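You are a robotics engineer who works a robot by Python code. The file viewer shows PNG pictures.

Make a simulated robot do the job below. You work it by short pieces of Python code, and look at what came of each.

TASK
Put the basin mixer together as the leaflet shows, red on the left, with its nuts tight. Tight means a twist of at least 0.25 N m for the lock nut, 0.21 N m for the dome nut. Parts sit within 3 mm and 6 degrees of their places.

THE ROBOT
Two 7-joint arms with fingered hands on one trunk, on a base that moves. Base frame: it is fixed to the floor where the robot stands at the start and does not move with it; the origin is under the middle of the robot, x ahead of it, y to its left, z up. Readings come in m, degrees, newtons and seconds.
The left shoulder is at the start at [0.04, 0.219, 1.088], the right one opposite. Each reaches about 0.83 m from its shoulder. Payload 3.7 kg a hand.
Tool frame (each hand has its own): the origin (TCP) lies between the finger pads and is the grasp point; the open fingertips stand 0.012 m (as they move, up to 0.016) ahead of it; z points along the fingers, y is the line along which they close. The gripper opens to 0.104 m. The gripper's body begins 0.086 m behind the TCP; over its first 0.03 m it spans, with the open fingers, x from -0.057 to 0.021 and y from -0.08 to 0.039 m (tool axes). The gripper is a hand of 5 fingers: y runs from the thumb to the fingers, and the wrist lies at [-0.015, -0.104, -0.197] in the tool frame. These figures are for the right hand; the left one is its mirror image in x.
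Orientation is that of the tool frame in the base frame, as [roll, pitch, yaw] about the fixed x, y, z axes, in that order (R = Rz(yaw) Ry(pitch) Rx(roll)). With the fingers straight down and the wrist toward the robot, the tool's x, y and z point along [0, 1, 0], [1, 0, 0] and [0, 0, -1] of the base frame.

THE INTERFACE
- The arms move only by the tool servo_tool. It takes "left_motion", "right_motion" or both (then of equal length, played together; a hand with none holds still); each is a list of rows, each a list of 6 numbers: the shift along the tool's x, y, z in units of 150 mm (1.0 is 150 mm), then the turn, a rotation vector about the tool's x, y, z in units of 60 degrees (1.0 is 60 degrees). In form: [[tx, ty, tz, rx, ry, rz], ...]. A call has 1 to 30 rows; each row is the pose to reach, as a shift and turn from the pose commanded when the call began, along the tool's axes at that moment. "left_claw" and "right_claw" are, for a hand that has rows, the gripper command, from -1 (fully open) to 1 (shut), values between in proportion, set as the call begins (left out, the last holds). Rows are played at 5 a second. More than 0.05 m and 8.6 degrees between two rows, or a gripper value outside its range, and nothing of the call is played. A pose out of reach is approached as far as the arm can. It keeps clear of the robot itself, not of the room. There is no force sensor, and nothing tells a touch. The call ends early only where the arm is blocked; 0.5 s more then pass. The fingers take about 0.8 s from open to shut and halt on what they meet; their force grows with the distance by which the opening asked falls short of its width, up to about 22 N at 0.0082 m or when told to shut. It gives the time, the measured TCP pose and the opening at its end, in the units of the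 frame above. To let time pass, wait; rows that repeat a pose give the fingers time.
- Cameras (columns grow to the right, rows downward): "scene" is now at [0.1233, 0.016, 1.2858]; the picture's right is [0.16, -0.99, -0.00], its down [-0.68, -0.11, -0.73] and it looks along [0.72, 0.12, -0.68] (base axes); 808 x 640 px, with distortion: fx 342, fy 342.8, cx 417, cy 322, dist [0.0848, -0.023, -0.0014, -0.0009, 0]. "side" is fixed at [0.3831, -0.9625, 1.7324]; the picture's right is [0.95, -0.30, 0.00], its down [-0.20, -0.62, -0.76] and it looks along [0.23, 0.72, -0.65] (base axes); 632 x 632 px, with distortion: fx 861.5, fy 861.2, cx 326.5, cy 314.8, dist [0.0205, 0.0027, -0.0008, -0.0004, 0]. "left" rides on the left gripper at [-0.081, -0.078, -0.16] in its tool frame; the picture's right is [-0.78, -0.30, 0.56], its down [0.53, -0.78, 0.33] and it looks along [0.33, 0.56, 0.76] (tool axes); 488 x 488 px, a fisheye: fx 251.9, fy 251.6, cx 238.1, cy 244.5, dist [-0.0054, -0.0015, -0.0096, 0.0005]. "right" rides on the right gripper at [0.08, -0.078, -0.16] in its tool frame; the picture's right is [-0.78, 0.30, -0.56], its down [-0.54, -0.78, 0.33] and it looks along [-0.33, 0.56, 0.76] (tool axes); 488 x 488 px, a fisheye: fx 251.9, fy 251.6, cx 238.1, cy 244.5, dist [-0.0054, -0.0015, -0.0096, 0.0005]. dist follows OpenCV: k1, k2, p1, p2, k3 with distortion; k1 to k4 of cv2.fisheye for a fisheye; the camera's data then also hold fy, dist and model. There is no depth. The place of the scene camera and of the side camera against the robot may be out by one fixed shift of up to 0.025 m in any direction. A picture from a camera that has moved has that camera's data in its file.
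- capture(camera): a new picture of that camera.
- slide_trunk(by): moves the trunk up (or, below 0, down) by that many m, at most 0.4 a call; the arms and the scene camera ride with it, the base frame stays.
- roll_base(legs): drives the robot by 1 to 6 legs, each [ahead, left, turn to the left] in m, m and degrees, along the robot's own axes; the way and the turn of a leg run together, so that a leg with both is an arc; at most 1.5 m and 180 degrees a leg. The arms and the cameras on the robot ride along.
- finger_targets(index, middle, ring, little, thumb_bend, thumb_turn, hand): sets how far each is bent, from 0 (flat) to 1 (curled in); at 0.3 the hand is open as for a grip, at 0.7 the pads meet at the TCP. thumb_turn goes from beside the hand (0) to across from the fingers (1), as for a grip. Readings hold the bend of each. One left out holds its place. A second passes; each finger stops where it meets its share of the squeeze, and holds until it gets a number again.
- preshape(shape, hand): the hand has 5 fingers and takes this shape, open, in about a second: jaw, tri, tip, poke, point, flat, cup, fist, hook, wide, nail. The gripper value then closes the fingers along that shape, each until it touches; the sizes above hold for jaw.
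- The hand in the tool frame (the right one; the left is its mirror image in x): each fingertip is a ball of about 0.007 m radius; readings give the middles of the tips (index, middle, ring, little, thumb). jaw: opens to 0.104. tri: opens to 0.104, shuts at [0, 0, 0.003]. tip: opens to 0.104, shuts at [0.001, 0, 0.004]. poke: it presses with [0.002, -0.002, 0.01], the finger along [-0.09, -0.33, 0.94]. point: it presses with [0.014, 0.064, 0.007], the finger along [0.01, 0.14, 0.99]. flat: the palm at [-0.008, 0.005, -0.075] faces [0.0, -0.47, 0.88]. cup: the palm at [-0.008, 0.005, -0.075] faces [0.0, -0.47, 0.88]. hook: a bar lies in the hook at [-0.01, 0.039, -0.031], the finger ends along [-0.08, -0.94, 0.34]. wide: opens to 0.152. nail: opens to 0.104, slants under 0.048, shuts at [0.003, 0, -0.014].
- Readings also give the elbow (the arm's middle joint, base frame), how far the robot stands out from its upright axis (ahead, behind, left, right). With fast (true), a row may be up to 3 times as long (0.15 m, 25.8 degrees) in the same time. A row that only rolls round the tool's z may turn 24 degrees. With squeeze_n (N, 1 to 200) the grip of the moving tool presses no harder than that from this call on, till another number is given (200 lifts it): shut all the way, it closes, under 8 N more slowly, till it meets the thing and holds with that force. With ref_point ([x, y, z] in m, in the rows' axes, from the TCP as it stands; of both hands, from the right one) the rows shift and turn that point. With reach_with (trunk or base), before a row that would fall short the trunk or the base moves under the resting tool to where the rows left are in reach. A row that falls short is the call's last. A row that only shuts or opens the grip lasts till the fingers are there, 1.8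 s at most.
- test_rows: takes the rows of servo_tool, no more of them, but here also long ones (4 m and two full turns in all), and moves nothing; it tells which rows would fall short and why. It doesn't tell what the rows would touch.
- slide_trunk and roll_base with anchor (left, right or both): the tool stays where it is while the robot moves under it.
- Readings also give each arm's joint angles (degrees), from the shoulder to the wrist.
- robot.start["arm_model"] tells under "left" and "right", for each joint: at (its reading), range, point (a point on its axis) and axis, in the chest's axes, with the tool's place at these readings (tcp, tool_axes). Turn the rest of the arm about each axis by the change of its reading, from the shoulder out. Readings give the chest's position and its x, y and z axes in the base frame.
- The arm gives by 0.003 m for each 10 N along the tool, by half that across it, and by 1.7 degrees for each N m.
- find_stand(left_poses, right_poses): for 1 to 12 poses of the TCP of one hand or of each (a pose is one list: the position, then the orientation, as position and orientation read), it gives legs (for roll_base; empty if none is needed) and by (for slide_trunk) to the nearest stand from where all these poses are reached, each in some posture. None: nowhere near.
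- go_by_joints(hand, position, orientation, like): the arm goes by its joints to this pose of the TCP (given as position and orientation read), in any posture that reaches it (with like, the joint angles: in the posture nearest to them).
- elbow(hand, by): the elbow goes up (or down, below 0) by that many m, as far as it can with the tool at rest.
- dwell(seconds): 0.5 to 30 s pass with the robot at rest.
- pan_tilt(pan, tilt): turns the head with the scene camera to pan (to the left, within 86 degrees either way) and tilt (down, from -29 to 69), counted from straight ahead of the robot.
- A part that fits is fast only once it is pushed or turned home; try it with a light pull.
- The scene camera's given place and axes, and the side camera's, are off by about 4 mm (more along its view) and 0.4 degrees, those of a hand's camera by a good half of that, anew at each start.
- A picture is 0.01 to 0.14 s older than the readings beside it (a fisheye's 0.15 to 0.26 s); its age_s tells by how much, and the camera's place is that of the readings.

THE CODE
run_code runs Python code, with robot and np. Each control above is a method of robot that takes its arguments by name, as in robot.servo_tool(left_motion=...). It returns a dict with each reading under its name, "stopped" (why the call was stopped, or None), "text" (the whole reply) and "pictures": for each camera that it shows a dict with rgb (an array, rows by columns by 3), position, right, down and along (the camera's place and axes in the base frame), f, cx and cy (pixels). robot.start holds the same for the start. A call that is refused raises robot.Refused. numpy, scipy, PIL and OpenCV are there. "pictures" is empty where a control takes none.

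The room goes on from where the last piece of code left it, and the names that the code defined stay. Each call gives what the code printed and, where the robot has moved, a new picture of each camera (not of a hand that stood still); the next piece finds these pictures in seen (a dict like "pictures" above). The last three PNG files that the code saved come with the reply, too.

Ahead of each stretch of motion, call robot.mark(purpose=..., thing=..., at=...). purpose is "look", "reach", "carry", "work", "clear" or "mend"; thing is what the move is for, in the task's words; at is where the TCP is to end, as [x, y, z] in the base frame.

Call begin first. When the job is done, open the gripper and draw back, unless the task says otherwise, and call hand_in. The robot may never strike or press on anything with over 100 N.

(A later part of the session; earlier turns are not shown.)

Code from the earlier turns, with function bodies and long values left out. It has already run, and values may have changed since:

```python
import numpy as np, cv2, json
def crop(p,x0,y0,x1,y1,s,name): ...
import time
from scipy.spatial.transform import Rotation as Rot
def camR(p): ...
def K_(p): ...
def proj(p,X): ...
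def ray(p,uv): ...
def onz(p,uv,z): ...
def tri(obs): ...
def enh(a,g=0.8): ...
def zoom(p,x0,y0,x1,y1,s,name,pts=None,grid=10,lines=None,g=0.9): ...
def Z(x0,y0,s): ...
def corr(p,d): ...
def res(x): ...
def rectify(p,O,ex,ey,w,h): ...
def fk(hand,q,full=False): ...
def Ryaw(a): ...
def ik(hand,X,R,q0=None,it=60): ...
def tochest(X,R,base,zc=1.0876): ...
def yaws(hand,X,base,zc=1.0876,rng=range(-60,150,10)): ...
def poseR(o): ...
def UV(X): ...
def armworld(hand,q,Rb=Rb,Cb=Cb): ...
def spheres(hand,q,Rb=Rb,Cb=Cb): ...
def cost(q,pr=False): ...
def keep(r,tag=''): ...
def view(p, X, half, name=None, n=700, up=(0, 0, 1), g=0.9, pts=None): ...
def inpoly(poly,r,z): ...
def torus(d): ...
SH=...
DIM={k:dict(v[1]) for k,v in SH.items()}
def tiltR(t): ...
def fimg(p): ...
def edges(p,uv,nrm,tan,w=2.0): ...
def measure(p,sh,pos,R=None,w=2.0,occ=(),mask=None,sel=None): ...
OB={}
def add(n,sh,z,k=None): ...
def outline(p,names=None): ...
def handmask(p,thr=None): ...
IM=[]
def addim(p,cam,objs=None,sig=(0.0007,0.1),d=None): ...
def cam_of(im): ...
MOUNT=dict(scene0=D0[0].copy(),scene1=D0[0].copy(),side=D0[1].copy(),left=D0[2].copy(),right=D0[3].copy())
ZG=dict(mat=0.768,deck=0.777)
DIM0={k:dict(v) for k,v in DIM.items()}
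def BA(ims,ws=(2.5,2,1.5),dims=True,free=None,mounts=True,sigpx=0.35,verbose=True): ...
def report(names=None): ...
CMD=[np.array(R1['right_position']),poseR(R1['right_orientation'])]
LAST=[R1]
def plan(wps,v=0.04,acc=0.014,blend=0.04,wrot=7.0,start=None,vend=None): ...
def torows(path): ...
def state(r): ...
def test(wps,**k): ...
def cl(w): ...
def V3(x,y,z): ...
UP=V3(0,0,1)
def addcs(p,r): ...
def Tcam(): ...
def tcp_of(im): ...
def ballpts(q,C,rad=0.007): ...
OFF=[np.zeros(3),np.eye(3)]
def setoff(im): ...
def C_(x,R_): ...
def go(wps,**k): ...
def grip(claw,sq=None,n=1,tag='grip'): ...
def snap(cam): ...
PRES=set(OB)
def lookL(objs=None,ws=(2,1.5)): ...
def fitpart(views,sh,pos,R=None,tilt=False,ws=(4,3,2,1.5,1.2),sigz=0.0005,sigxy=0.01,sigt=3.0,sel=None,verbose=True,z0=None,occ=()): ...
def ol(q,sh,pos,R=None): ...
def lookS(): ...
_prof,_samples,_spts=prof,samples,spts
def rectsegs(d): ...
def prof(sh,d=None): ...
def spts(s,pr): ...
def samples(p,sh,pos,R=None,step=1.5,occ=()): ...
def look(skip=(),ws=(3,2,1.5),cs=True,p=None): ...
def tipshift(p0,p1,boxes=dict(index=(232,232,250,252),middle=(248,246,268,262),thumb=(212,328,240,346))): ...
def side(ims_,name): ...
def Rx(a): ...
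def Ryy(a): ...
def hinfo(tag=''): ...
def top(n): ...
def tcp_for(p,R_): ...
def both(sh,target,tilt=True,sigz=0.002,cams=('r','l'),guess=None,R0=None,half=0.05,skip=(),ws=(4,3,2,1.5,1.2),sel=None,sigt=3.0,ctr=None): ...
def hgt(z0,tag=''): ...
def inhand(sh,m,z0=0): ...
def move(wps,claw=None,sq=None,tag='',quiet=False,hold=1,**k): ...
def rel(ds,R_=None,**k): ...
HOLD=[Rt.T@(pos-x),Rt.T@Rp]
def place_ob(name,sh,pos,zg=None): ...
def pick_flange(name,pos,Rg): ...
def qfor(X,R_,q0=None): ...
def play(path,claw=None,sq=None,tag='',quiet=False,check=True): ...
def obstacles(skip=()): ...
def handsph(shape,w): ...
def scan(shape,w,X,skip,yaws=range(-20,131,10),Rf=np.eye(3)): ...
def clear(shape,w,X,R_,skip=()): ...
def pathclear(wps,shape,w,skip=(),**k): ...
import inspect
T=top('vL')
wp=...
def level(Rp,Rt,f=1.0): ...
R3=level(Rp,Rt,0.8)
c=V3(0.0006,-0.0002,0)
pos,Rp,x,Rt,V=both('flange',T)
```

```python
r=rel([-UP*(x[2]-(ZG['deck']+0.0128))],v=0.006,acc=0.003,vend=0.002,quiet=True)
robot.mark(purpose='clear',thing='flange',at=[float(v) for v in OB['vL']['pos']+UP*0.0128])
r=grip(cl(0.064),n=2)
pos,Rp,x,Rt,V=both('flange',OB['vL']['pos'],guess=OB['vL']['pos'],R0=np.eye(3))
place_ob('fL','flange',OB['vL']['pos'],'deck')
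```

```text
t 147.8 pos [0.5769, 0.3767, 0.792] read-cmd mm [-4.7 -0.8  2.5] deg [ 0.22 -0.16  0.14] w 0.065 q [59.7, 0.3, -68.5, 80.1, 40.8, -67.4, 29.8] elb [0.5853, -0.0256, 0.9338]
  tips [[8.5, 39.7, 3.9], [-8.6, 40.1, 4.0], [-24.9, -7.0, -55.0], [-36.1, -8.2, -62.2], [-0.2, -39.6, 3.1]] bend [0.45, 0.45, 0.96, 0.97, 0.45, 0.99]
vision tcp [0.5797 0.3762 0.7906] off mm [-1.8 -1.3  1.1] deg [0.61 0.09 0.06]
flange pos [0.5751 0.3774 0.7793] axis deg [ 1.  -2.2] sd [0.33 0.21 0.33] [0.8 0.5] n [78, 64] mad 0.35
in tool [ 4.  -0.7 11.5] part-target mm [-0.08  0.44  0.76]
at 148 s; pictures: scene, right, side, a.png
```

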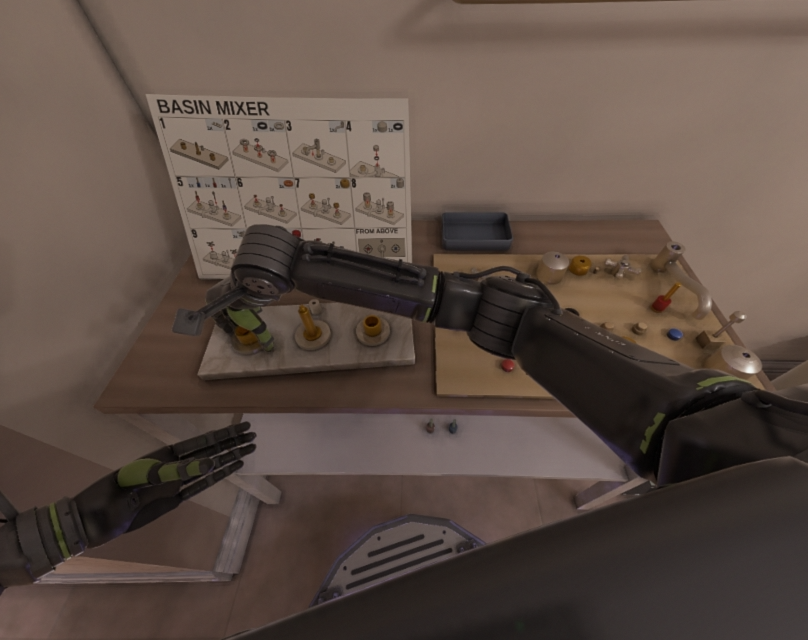

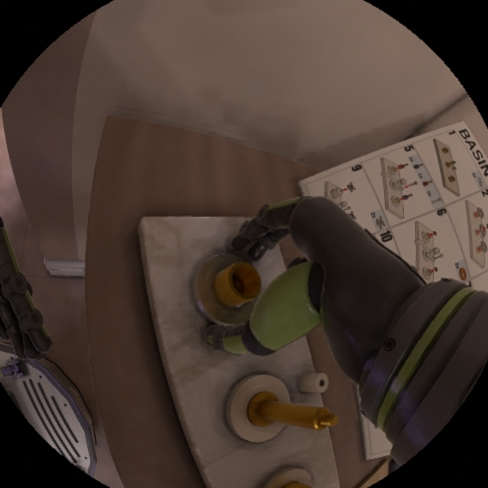

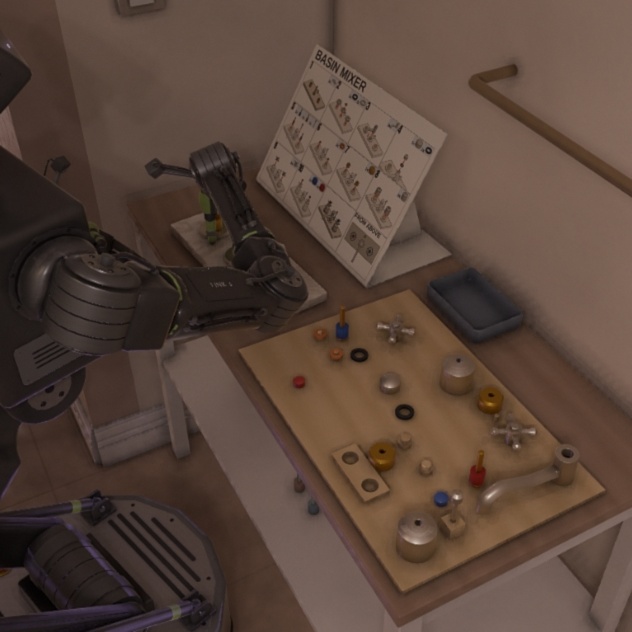

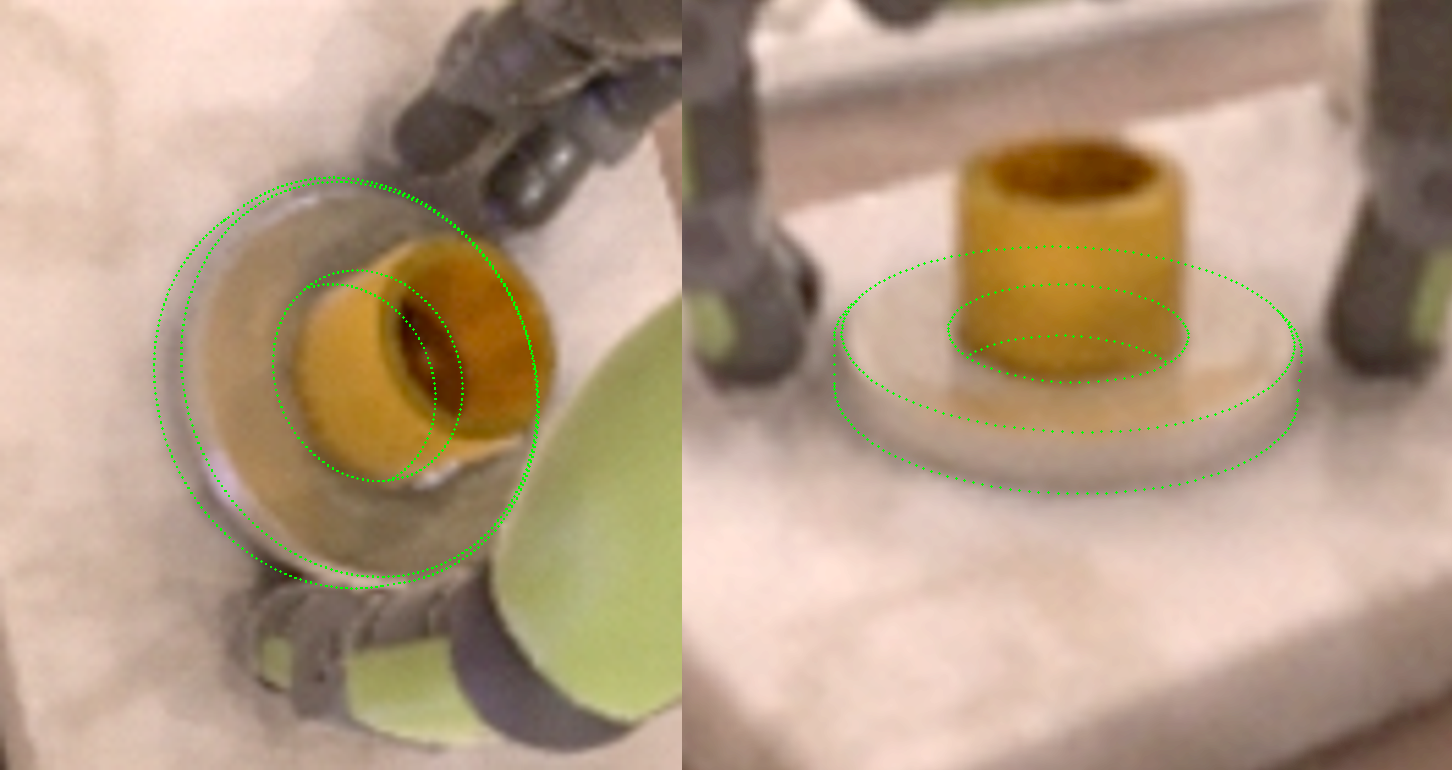

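```python
m=look(); setoff(m)
for n in ('oA','oB'):
    print(n); scan('nail',0.042,OB[n]['pos']-UP*0.005,(n,),yaws=range(10,131,10))
print('post'); scan('nail',0.03,OB['post']['pos']+UP*0.06,('post',),yaws=range(10,131,20))
```

```text
vision tcp [0.5798 0.3762 0.7901] off mm [-1.8 -1.3  0.6] deg [0.59 0.13 0.  ]
oA
10 (-10.8, 'h1') ok [ 29.  54. -44. 122.  25. -85.  67.]
20 (-10.8, 'h1') ok [ 29.  58. -44. 122.  30. -76.  59.]
30 (-10.0, 'h1') ok [ 29.  61. -44. 120.  36. -67.  49.]
40 (-4.8, 'h1') ok [ 30.  64. -44. 118.  44. -60.  37.]
50 (2.7, 'h1') ok [ 31.  65. -45. 116.  53. -54.  23.]
60 (1.3, 'h1') ok [ 33.  66. -46. 112.  64. -51.   7.]
70 (1.2, 'h1') ok [ 35.  66. -48. 109.  75. -51. -10.]
80 (1.3, 'cB') ok [ 38.  65. -49. 104.  85. -53. -26.]
90 (-6.4, 'cB') ok [ 40.  63. -49. 100.  92. -58. -40.]
100 (-10.4, 'cB') ok [ 42.  61. -50.  95.  97. -64. -53.]
110 (-8.7, 'cB') ok [ 45.  58. -50.  91. 101. -71. -64.]
120 (-2.8, 'cB') ok [ 48.  55. -51.  86. 102. -78. -73.]
130 (4.7, 'cB') ok [ 50.  52. -53.  82. 103. -85. -82.]
oB
10 (16.5, 'sh1') ok [ 13.  84. -37. 121.  37. -55.  69.]
20 (16.1, 'sh1') ok [ 13.  87. -38. 119.  42. -45.  59.]
30 (19.1, 'sh1') ok [ 14.  89. -40. 116.  51. -36.  43.]
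40 (12.3, 'pegA') ok [ 16.  90. -42. 113.  65. -31.  22.]
50 (5.8, 'pegA') ok [ 18.  89. -43. 109.  83. -30.  -3.]
60 (1.2, 'pegA') ok [ 21.  88. -44. 105.  98. -34. -26.]
70 (-0.2, 'dome') ok [ 24.  85. -44. 100. 108. -40. -44.]
80 (-6.1, 'dome') ok [ 26.  82. -44.  96. 113. -49. -57.]
90 (-7.4, 'dome') ok [ 29.  79. -43.  91. 115. -58. -68.]
100 (-7.3, 'dome') ok [ 32.  75. -43.  87. 114. -67. -77.]
110 (-2.5, 'dome') ok [ 36.  71. -44.  82. 113. -76. -85.]
120 (4.4, 'dome') ok [ 40.  68. -45.  78. 111. -84. -93.]
130 (6.4, 'dome') ok [  43.   65.  -46.   75.  109.  -92. -100.]
post
10 (50.6, 'guide') OUT [  58.   -1.  -65.   94.   16. -113.   81.]
30 (51.0, 'guide') ok [  55.    4.  -62.  100.   19. -104.   63.]
50 (53.2, 'guide') ok [ 56.  10. -61. 103.  30. -91.  47.]
70 (57.0, 'guide') ok [ 58.  14. -60. 101.  43. -80.  27.]
90 (58.9, 'fC') ok [ 60.  16. -60.  95.  59. -73.   4.]
110 (58.9, 'fC') ok [ 64.  15. -62.  87.  76. -73. -22.]
130 (58.9, 'fC') ok [ 67.  12. -63.  75.  89. -79. -47.]
at 148 s; pictures: none, as the robot has not moved
```

```python
print(m['d'], MOUNT)
q=cam_of(m); zoom(q,100,180,380,488,4,'a.png',lines=outline(q,[n for n in PRES if OB[n]['pos'][1]>0.1]),grid=0,g=0.7)
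```

```text
[ 0.0002  0.0014  0.0022  0.0019 -0.0002  0.0083] {'scene0': array([ 0.0032,  0.015 , -0.0075, -0.0041,  0.0061,  0.0038]), 'scene1': array([ 0.0029,  0.0153, -0.0048, -0.0032,  0.0058,  0.0037]), 'side': array([-0.0054,  0.0157, -0.0042,  0.0019, -0.0012, -0.0035]), 'left': array([ 0.0011,  0.0016, -0.0011, -0.0066, -0.0001, -0.0017]), 'right': array([ 0.0002,  0.0024, -0.0003,  0.0013,  0.0013, -0.0016])}
at 148 s; pictures: a.png
```

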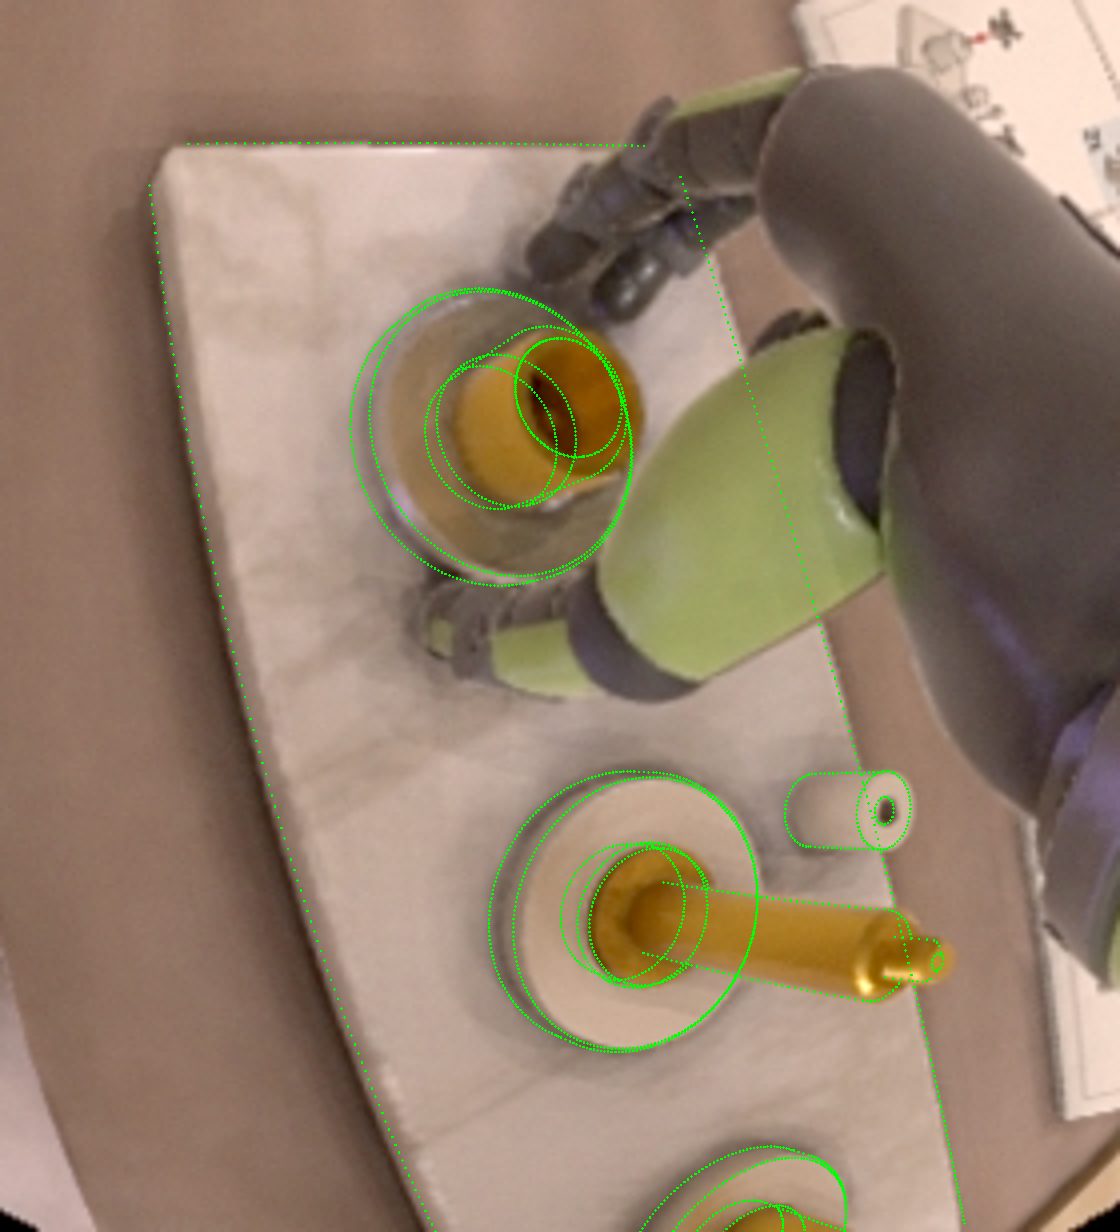

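```python
def score(im,w=1.5):
    q=cam_of(im); Rc=camR(q); S=0; 
    for n in im['objs']:
        o=OB[n]; dd=o['pos']-q['position']; dn=np.linalg.norm(dd)
        if dd@Rc[:,2]<0.3*dn: continue
        occ=[(OB[k]['sh'],OB[k]['pos']) for k in im['objs'] if k!=n and np.linalg.norm(np.cross(OB[k]['pos']+[0,0,.02]-q['position'],dd/dn))<0.08 and np.linalg.norm(OB[k]['pos']-o['pos'])<0.25]
        mm=measure(q,o['sh'],o['pos'],o.get('R'),w=w,occ=occ)
        if mm is None: continue
        S+=(np.clip(mm['st']/12,0,1)**2*(mm['st']>3)*np.exp(-mm['off']**2/(2*0.5**2))).sum()
    return S
t=time.time(); print(score(m),time.time()-t)
```

```text
358.8317170879583 0.1377091407775879
at 148 s; pictures: none, as the robot has not moved
```

```python
def d_for(p,cam,x,Rt):
    t,R_=Tcam(); Rc=Rt@R_; pos=x+Rt@t; R0=camR(p)
    return np.r_[R0.T@(pos-p['position']),Rot.from_matrix(R0.T@Rc).as_rotvec()]-MOUNT[cam]
rng=np.random.default_rng(0)
def look(skip=(),ws=(3,2,1.5),cs=True,p=None,ns=6,verbose=False):
    r=LAST[0]
    if p is None: time.sleep(0.35); p=snap('right')
    im=addim(p,'right',[n for n in OB if n in PRES and n not in skip],sig=(0.0012,0.15)); im['cmd']=r['cmd']; im['rd']=r
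    if cs: addcs(p,r)
    c=r['cmd']; starts=[np.zeros(6),d_for(p,'right',c[0]+OFF[0],OFF[1]@c[1])]
    best=None
    def tr(d0):
        nonlocal best
        im['d']=d0.copy(); BA([im],ws=ws,dims=False,free=[],mounts=False,verbose=False)
        s=score(im)-3*(np.sum((im['d'][:3]/0.0012)**2)+np.sum((np.degrees(im['d'][3:])/0.15)**2))/2
        if verbose: print(round(s,1),(im['d'][:3]*1e3).round(1),np.degrees(im['d'][3:]).round(2))
        if best is None or s>best[0]: best=(s,im['d'].copy())
    for d0 in starts: tr(d0)
    b0=best[1].copy()
    for dx,dy in((1,0),(-1,0),(0,1),(0,-1))[:ns]: tr(b0+np.r_[dx*0.0025,dy*0.0025,0,0,0,0])
    im['d']=best[1]; im['score']=best[0]; return im
m=look(verbose=True); setoff(m)
q=cam_of(m); zoom(q,100,180,380,488,4,'a.png',lines=outline(q,[n for n in PRES if OB[n]['pos'][1]>0.1]),grid=0,g=0.7)
```

```text
223.5 [0.2 1.5 1.8] [0.25 0.04 0.5 ]
245.7 [-0.6  2.5  4.2] [0.05 0.06 0.21]
246.4 [-0.5  2.7  4.3] [0.03 0.04 0.15]
361.2 [-3.  -0.1  0.8] [-0.01  0.02 -0.16]
247.1 [-0.6  3.1  4.7] [0.03 0.03 0.07]
226.1 [-0.4  1.1  2. ] [0.19 0.1  0.51]
vision tcp [0.5765 0.3765 0.7903] off mm [-5.  -1.   0.7] deg [ 0.2  -0.17  0.42]
at 148 s; pictures: a.png
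```

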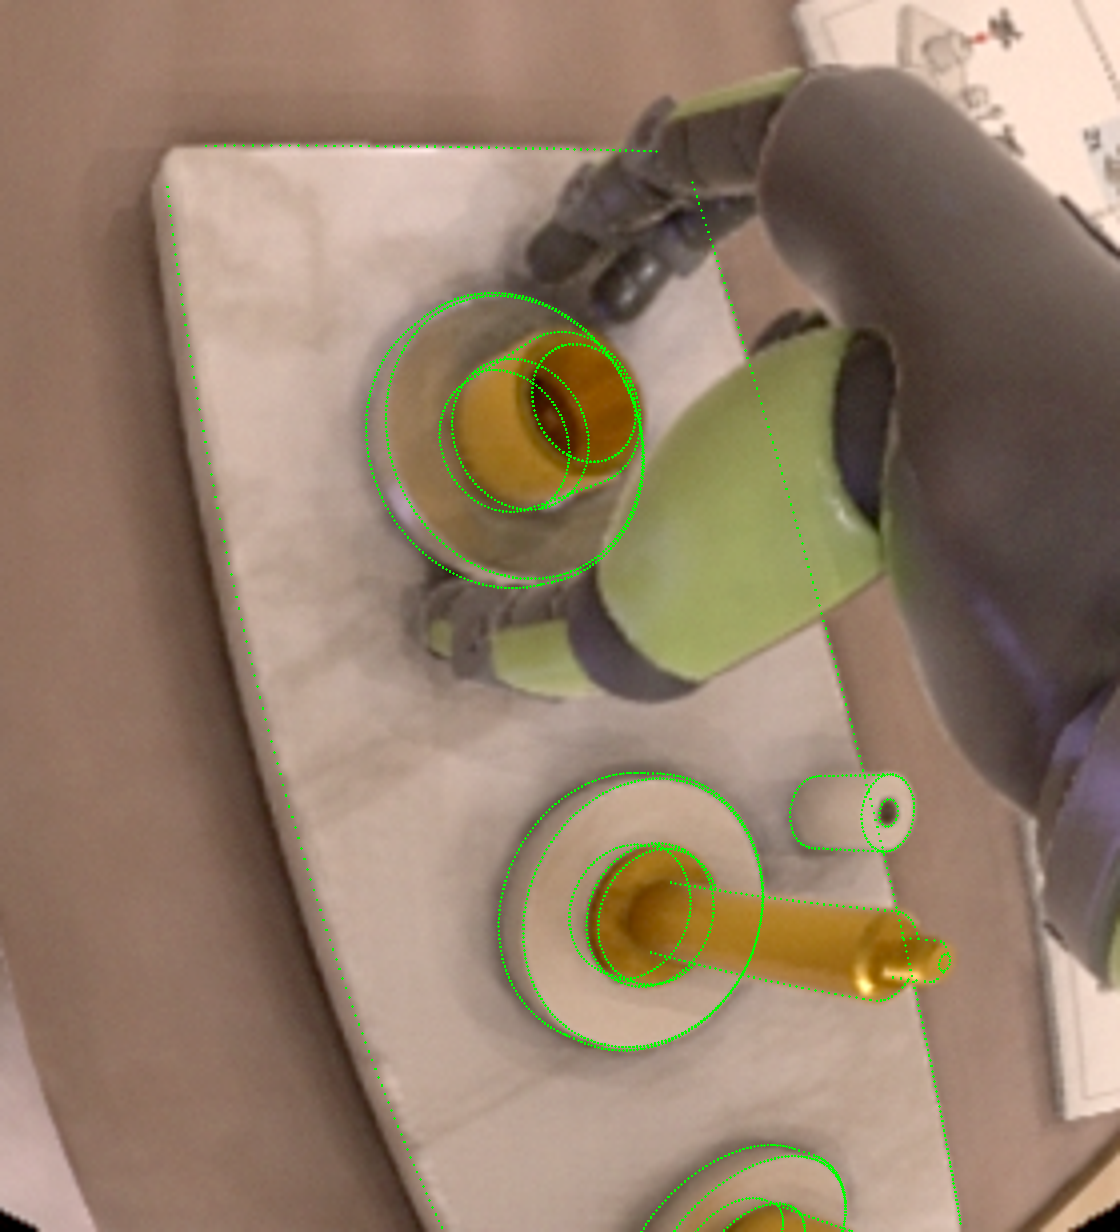

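```python
Rg=Ryaw(32); O=OB['oB']['pos']
x0=CMD[0]+OFF[0]; Rn=OFF[1]@CMD[1]
hov=O+UP*0.048
print(clear('nail',0.104,hov,Rg))
wp=[(x0+UP*0.045,Rn),(V3(0.578,0.35,0.895),Ryaw(68)),(V3(0.62,0.24,0.90),Ryaw(60)),(V3(0.72,-0.06,0.885),Ryaw(38)),(hov+UP*0.025,Rg),(hov,Rg)]
c=pathclear(wp,'tri',0.065,skip=('fL',))
test([C_(*w_) for w_ in wp])
```

```text
(4.9, 'sh1')
path clearance (17.9, 'vL') at [0.5816 0.3775 0.7951] 0 85
20 rows: every row is in reach
right fingertips at the last pose, as now bent (base frame): [[0.785, -0.131, 0.812], [0.795, -0.146, 0.812], [0.764, -0.184, 0.872], [0.769, -0.194, 0.878], [0.723, -0.18, 0.813]]
at 148 s; pictures: scene, side
```

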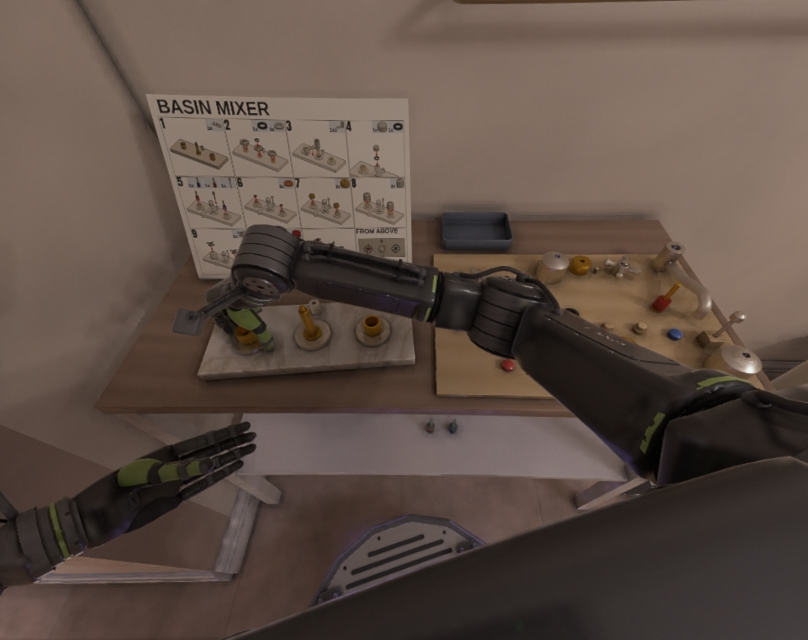

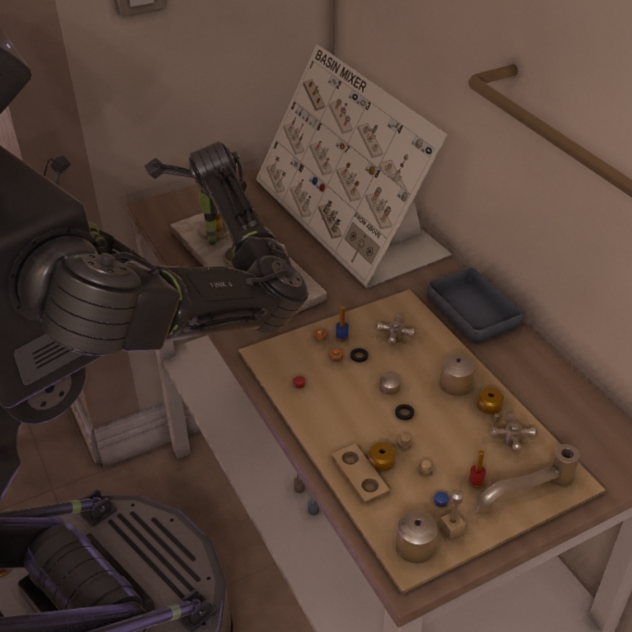

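```python
def shape(s):
    r=robot.preshape(shape=s,hand='right'); r['cmd']=(CMD[0].copy(),CMD[1].copy()); LAST[0]=r; keep(r,'shape'); return r
hov=O+UP*0.062
wp=wp[:4]+[(hov,Rg)]
robot.mark(purpose='reach',thing='O-ring',at=[float(v) for v in O-UP*0.005])
r=go(wp)
r=shape('nail')
m=look(); setoff(m)
r=go([(O+UP*0.045,Rg),(O+UP*0.008,Rg)],claw=cl(0.042),v=0.014,acc=0.004,vend=0.004)
m,x,Rt=hgt(O[2]); setoff(m)
q=cam_of(m); u,v=proj(q,O)
zoom(q,u-60,v-70,u+70,v+60,7,'a.png',lines=[ol(q,'oring',O)],g=0.6)
```

```text
t 152.6 pos [0.7562, -0.1595, 0.8277] read-cmd mm [-2.1 -0.1 -0.4] deg [ 0.06 -0.14  0.22] w 0.0649 q [28.2, 94.5, -43.2, 119.6, 65.8, -42.3, 33.8] elb [0.4971, -0.4447, 1.1027]
  tips [[8.5, 39.7, 3.9], [-8.2, 38.2, 4.6], [-24.9, -7.0, -55.0], [-36.1, -8.2, -62.2], [-0.2, -39.6, 3.1]] bend [0.45, 0.45, 0.95, 0.96, 0.45, 0.99]
vision tcp [ 0.7585 -0.1598  0.828 ] off mm [ 0.2 -0.3 -0.1] deg [0.16 0.04 0.49]
t 157.8 pos [0.7523, -0.1595, 0.7766] read-cmd mm [-0.8  0.6  1.6] deg [0.1  0.13 0.19] w 0.0423 q [24.3, 90.9, -47.7, 117.8, 55.0, -37.3, 39.8] elb [0.5033, -0.4388, 1.0822]
  tips [[1.6, 27.2, -14.7], [-8.7, -4.3, -46.9], [-25.2, -6.9, -54.8], [-36.1, -8.2, -62.2], [2.5, -28.7, -15.4]] bend [0.64, 0.93, 0.95, 0.96, 0.42, 1.0]
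 height 10.17 off [0.2 1.2 2. ] [0.16 0.3  0.61]
vision tcp [ 0.7533 -0.1589  0.7771] off mm [0.2 1.2 2. ] deg [0.16 0.3  0.61]
at 158 s; pictures: scene, right, side, a.png
```

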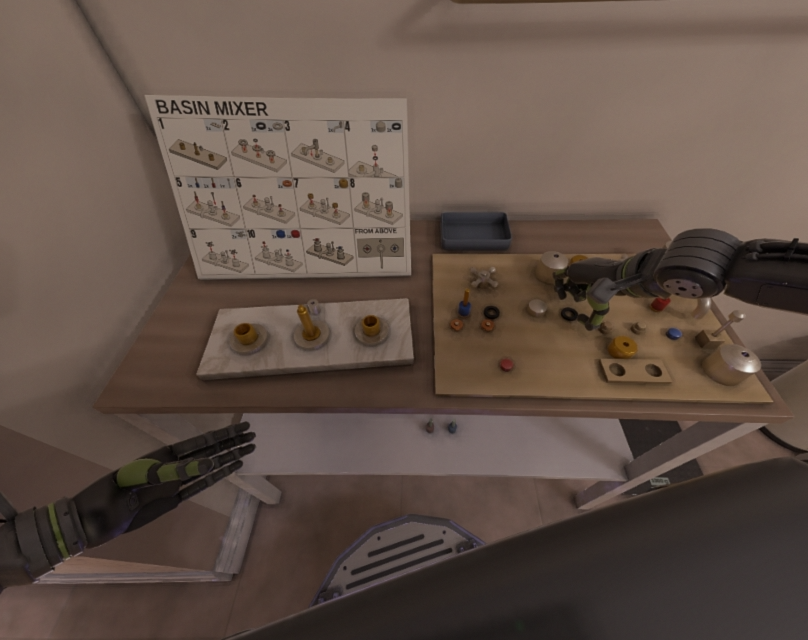

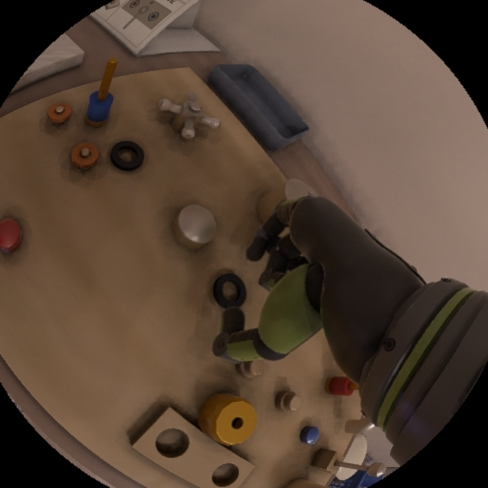

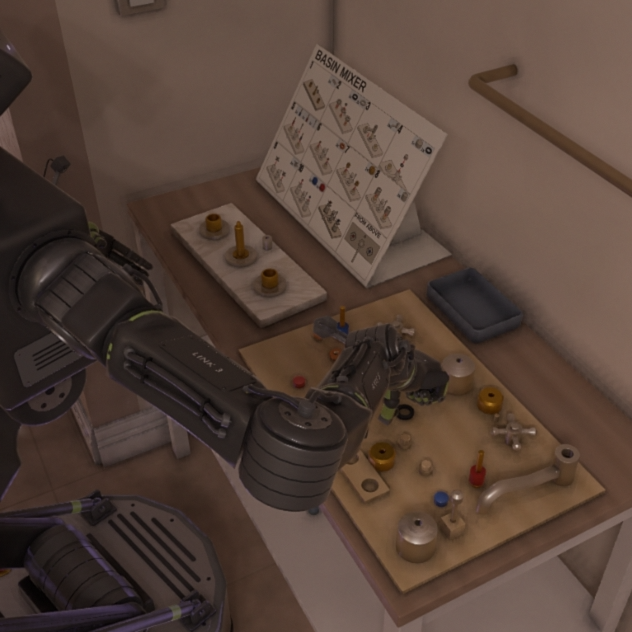

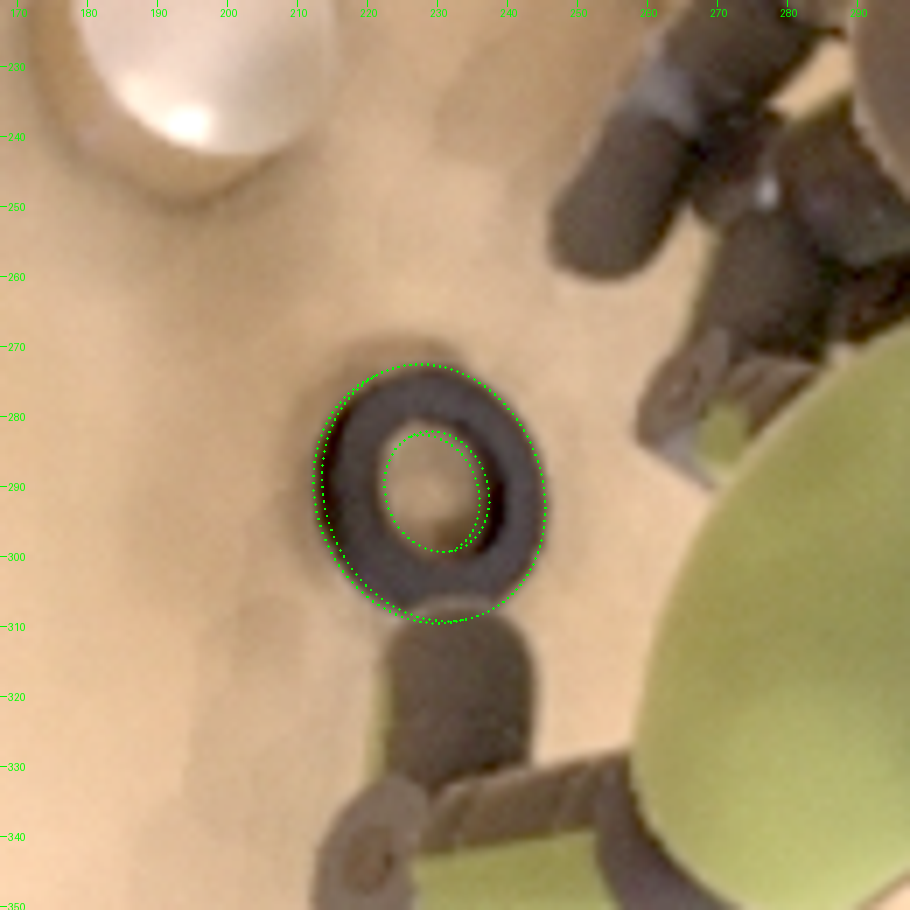

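```python
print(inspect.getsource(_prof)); print(SH if not callable(SH) else ''); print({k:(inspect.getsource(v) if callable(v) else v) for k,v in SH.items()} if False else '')
print(prof('oring')*1e3); print(prof('flange')*1e3); print(prof('washer')*1e3); print(prof('nut')*1e3)
print(DIM0['oring'], len(IM))
```

```text
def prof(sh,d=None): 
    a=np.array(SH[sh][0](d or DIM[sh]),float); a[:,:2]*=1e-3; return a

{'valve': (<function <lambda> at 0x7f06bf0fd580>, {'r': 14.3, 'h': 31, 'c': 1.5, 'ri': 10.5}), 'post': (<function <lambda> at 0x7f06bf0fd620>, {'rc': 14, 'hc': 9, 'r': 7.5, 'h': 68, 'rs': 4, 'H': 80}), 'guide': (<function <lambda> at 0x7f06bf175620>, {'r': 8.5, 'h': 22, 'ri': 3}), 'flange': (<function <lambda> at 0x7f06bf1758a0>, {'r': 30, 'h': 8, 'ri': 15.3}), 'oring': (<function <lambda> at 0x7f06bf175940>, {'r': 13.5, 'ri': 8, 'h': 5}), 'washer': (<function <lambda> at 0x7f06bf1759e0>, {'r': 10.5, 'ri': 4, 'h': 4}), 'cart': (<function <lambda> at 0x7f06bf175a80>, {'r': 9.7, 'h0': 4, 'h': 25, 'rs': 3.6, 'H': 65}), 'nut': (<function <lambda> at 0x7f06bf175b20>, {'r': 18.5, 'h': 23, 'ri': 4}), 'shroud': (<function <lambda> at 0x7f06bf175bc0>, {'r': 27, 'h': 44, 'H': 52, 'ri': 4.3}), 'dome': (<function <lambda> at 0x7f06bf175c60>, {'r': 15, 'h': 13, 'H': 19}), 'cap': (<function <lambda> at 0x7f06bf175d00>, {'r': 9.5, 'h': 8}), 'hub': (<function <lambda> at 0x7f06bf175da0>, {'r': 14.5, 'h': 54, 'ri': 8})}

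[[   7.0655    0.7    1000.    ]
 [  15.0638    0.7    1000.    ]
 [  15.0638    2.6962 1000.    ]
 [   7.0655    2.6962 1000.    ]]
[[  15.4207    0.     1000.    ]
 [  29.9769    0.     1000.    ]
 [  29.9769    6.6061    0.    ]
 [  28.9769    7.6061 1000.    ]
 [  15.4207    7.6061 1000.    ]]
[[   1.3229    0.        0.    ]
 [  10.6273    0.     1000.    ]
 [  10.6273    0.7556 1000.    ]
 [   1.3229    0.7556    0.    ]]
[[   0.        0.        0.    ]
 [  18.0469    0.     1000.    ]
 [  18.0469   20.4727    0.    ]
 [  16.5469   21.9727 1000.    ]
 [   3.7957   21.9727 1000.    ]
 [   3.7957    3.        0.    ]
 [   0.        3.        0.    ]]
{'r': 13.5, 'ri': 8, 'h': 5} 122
at 158 s; pictures: none, as the robot has not moved
```

```python
SH['oring']=(lambda d:[(d['ri'],0,1),(d['r'],0,1),(d['r'],d['h'],1),(d['ri'],d['h'],1)],dict(r=14.5,ri=8,h=4.5))
DIM['oring']=dict(r=14.5,ri=8,h=4.5); DIM0['oring']=dict(DIM['oring'])
def near(im,n,dmax=0.3):
    q=cam_of(im); d=OB[n]['pos']-q['position']; return im['cam']=='right' and np.linalg.norm(d)<dmax and n in im['objs']
ims=[im for im in IM if near(im,'oB',0.27) or near(im,'oA',0.25)]; print(len(ims))
ims=ims[-14:]
sd=BA(ims,ws=(2,1.5,1.5),dims=['oring'],free=['oA','oB'],mounts=False)
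print(DIM['oring'],OB['oA'],OB['oB'])
O=OB['oB']['pos']; q=cam_of(m); u,v=proj(q,O); u2,v2=proj(q,OB['oA']['pos'])
side([zoom(q,u-30,v-30,u+30,v+30,12,None,lines=[ol(q,'oring',O)],g=0.5),zoom(q,u2-30,v2-30,u2+30,v2+30,12,None,lines=[ol(q,'oring',OB['oA']['pos'])],g=0.5)],'a.png')
x,Rt=setoff(m); print('ring in tool',Rt.T@(O-x))
```

```text
31
w 2 n 22934 mad px 0.259
w 1.5 n 22536 mad px 0.246
w 1.5 n 22541 mad px 0.246
{'r': np.float64(14.325330777671033), 'ri': np.float64(8.618068713025549), 'h': np.float64(4.965648619096228)} {'sh': 'oring', 'pos': array([ 0.7286, -0.0214,  0.7669]), 'zg': 'mat'} {'sh': 'oring', 'pos': array([ 0.7528, -0.1601,  0.7669]), 'zg': 'mat'}
vision tcp [ 0.7533 -0.1589  0.777 ] off mm [0.2 1.2 2. ] deg [0.14 0.3  0.6 ]
ring in tool [-0.0008 -0.001   0.0101]
at 158 s; pictures: a.png
```

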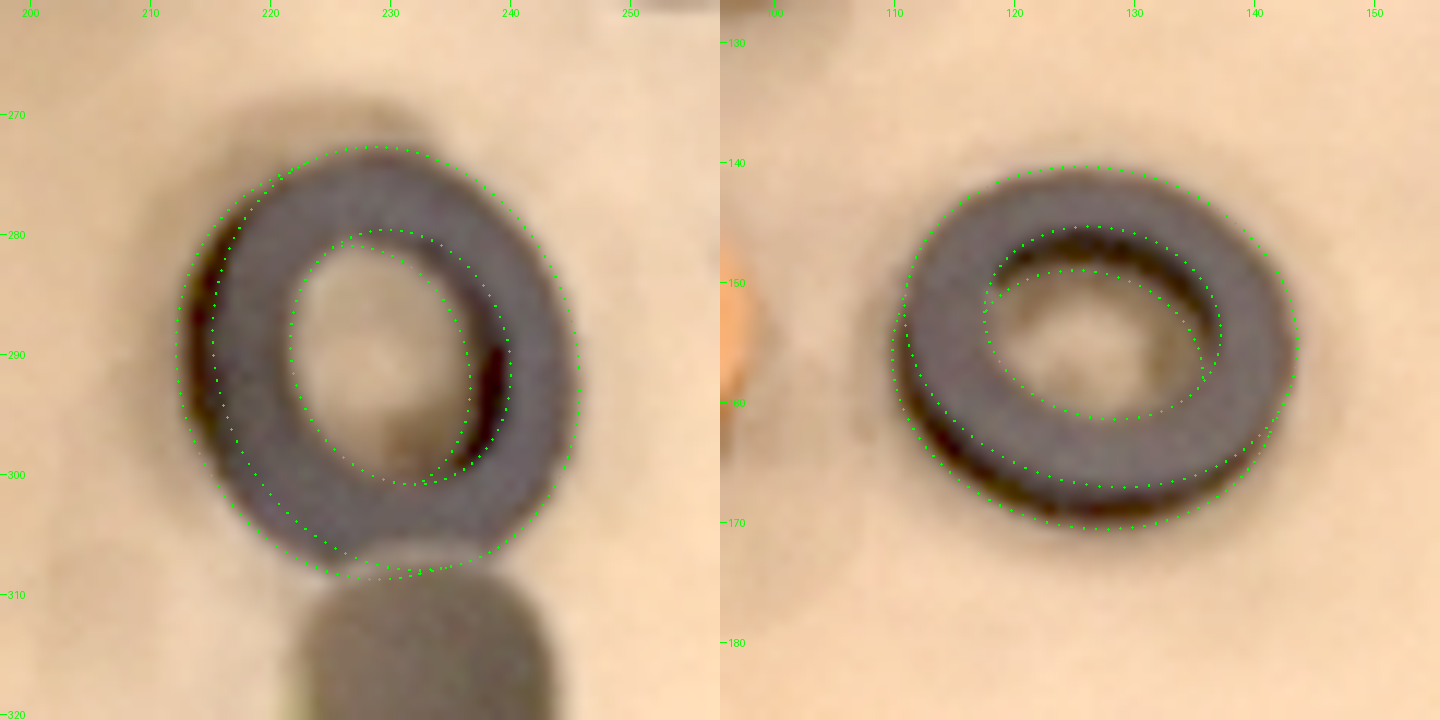

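```python
tg=O-Rg@V3(0.0023,-0.0007,0)
r=go([(tg+UP*0.004,Rg),(tg-UP*0.0053,Rg)],v=0.005,acc=0.003,vend=0.002,blend=0.003)
m,x,Rt=hgt(O[2]); print('ring in tool',Rt.T@(O-x))
q=cam_of(m); u,v=proj(q,O)
zoom(q,u-50,v-60,u+60,v+50,8,'a.png',lines=[ol(q,'oring',O)],g=0.6)
```

```text
t 159.1 pos [0.753, -0.1615, 0.7611] read-cmd mm [-1.5  1.4  1.5] deg [ 0.15 -0.28  0.41] w 0.0426 q [22.8, 90.1, -49.1, 116.6, 51.3, -34.8, 41.8] elb [0.5067, -0.4397, 1.0799]
  tips [[1.6, 27.2, -14.7], [-8.7, -4.3, -46.9], [-25.2, -6.9, -54.8], [-36.1, -8.2, -62.2], [2.5, -28.7, -15.4]] bend [0.64, 0.93, 0.95, 0.96, 0.42, 1.0]
 height -6.08 off [-0.4  1.1  1.2] [0.19 0.01 0.67]
ring in tool [ 0.0021 -0.0002 -0.0061]
at 159 s; pictures: scene, right, side, a.png
```

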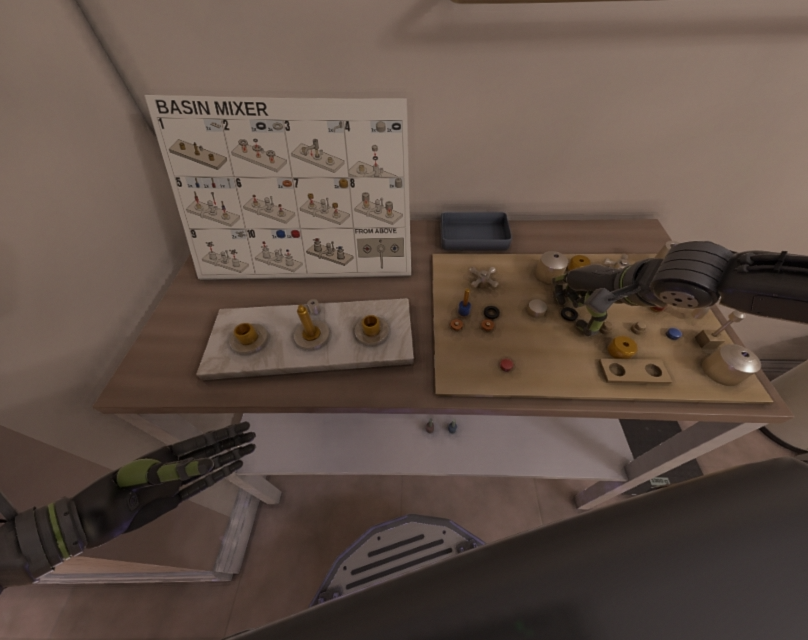

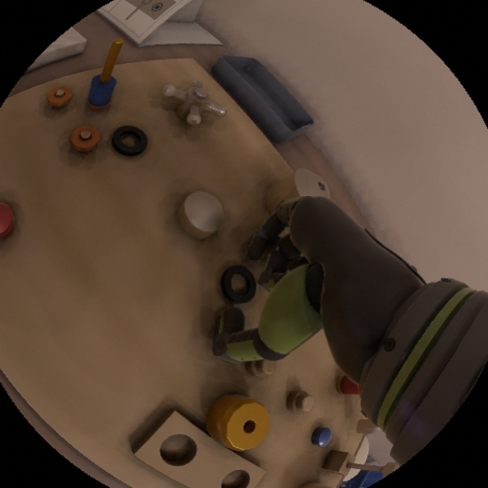

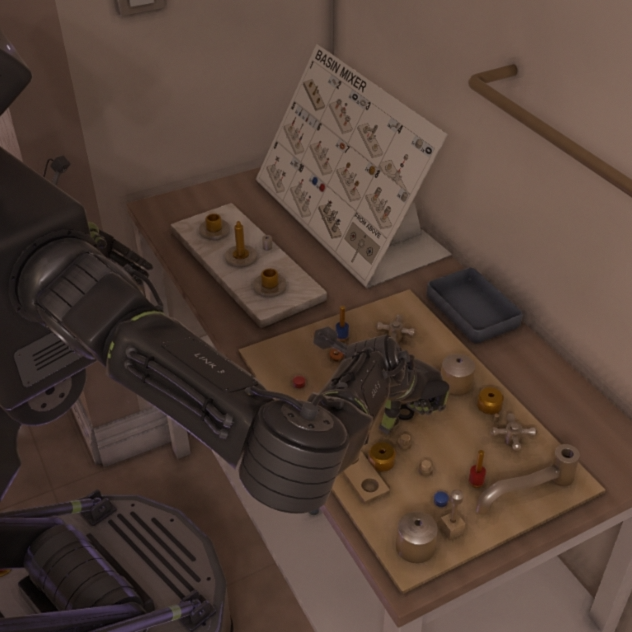

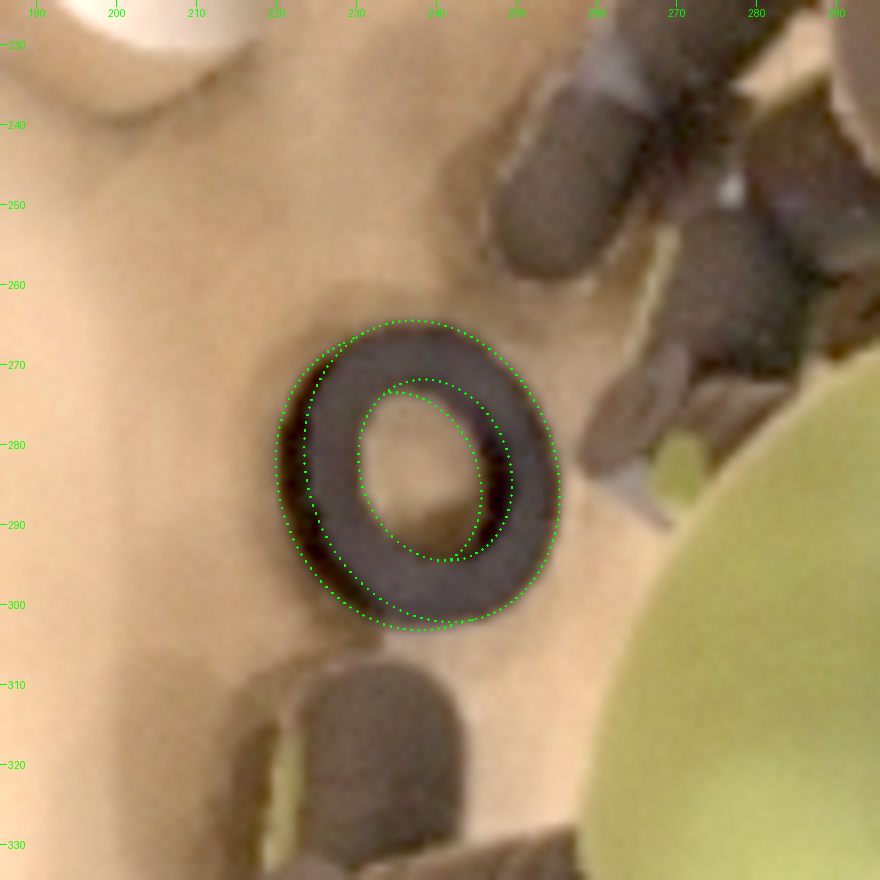

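```python
p0=CMD[0].copy()
r=play([(p0-UP*0.0005,CMD[1])]*3,claw=cl(0.016),sq=5)
m1,x1,Rt1=hgt(O[2])
robot.mark(purpose='carry',thing='O-ring',at=[float(v) for v in OB['post']['pos']+UP*0.055])
PRES.discard('oB')
r=rel([UP*0.016],v=0.006,acc=0.003)
m,x,Rt=hgt(O[2]); setoff(m)
q=cam_of(m); pos,Rp=fitpart([q],'oring',x+Rt@V3(0.0022,-0.0005,-0.0063),tilt=True,sigz=0.001,sigt=6); print('in tool',Rt.T@(pos-x))
side([zoom(cam_of(m1),190,225,300,335,7,None,g=0.6),zoom(q,190,225,300,335,7,None,lines=[ol(q,'oring',pos,Rp)],g=0.6)],'a.png')
```

```text
t 160.6 pos [0.7534, -0.1617, 0.7614] read-cmd mm [-1.1  1.2  2.3] deg [ 0.15 -0.28  0.51] w 0.023 q [22.9, 90.1, -49.0, 116.4, 51.6, -34.8, 41.5] elb [0.5067, -0.4397, 1.0799]
  tips [[3.0, 15.9, -14.0], [-9.6, -3.8, -54.5], [-25.2, -7.1, -61.9], [-36.6, -6.9, -68.6], [1.3, -22.0, -14.8]] bend [0.73, 0.98, 1.0, 1.0, 0.5, 1.0]
 height -6.74 off [0.  0.4 1.1] [ 0.18 -0.09  0.68]
t 162.0 pos [0.7534, -0.1609, 0.7762] read-cmd mm [-1.1  2.   1.1] deg [ 0.15 -0.28  0.41] w 0.0227 q [23.8, 91.5, -47.8, 117.6, 54.5, -36.1, 40.1] elb [0.5041, -0.442, 1.0847]
  tips [[3.0, 15.9, -14.0], [-9.1, -3.0, -56.3], [-25.4, -6.2, -63.8], [-36.5, -5.6, -69.5], [2.4, -21.4, -12.9]] bend [0.72, 1.0, 1.0, 1.0, 0.5, 1.0]
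 height 7.79 off [-0.1  0.3 -0.4] [ 0.18 -0.04  0.69]
vision tcp [ 0.7544 -0.1627  0.7747] off mm [-0.1  0.3 -0.4] deg [ 0.18 -0.04  0.69]
oring pos [ 0.7511 -0.1623  0.781 ] axis deg [-0.5 -0.2] sd [1.69 3.96 1.  ] [5.9 5.9] n [4] mad 0.18
in tool [ 0.002  -0.0026 -0.0063]
at 162 s; pictures: scene, right, side, a.png
```

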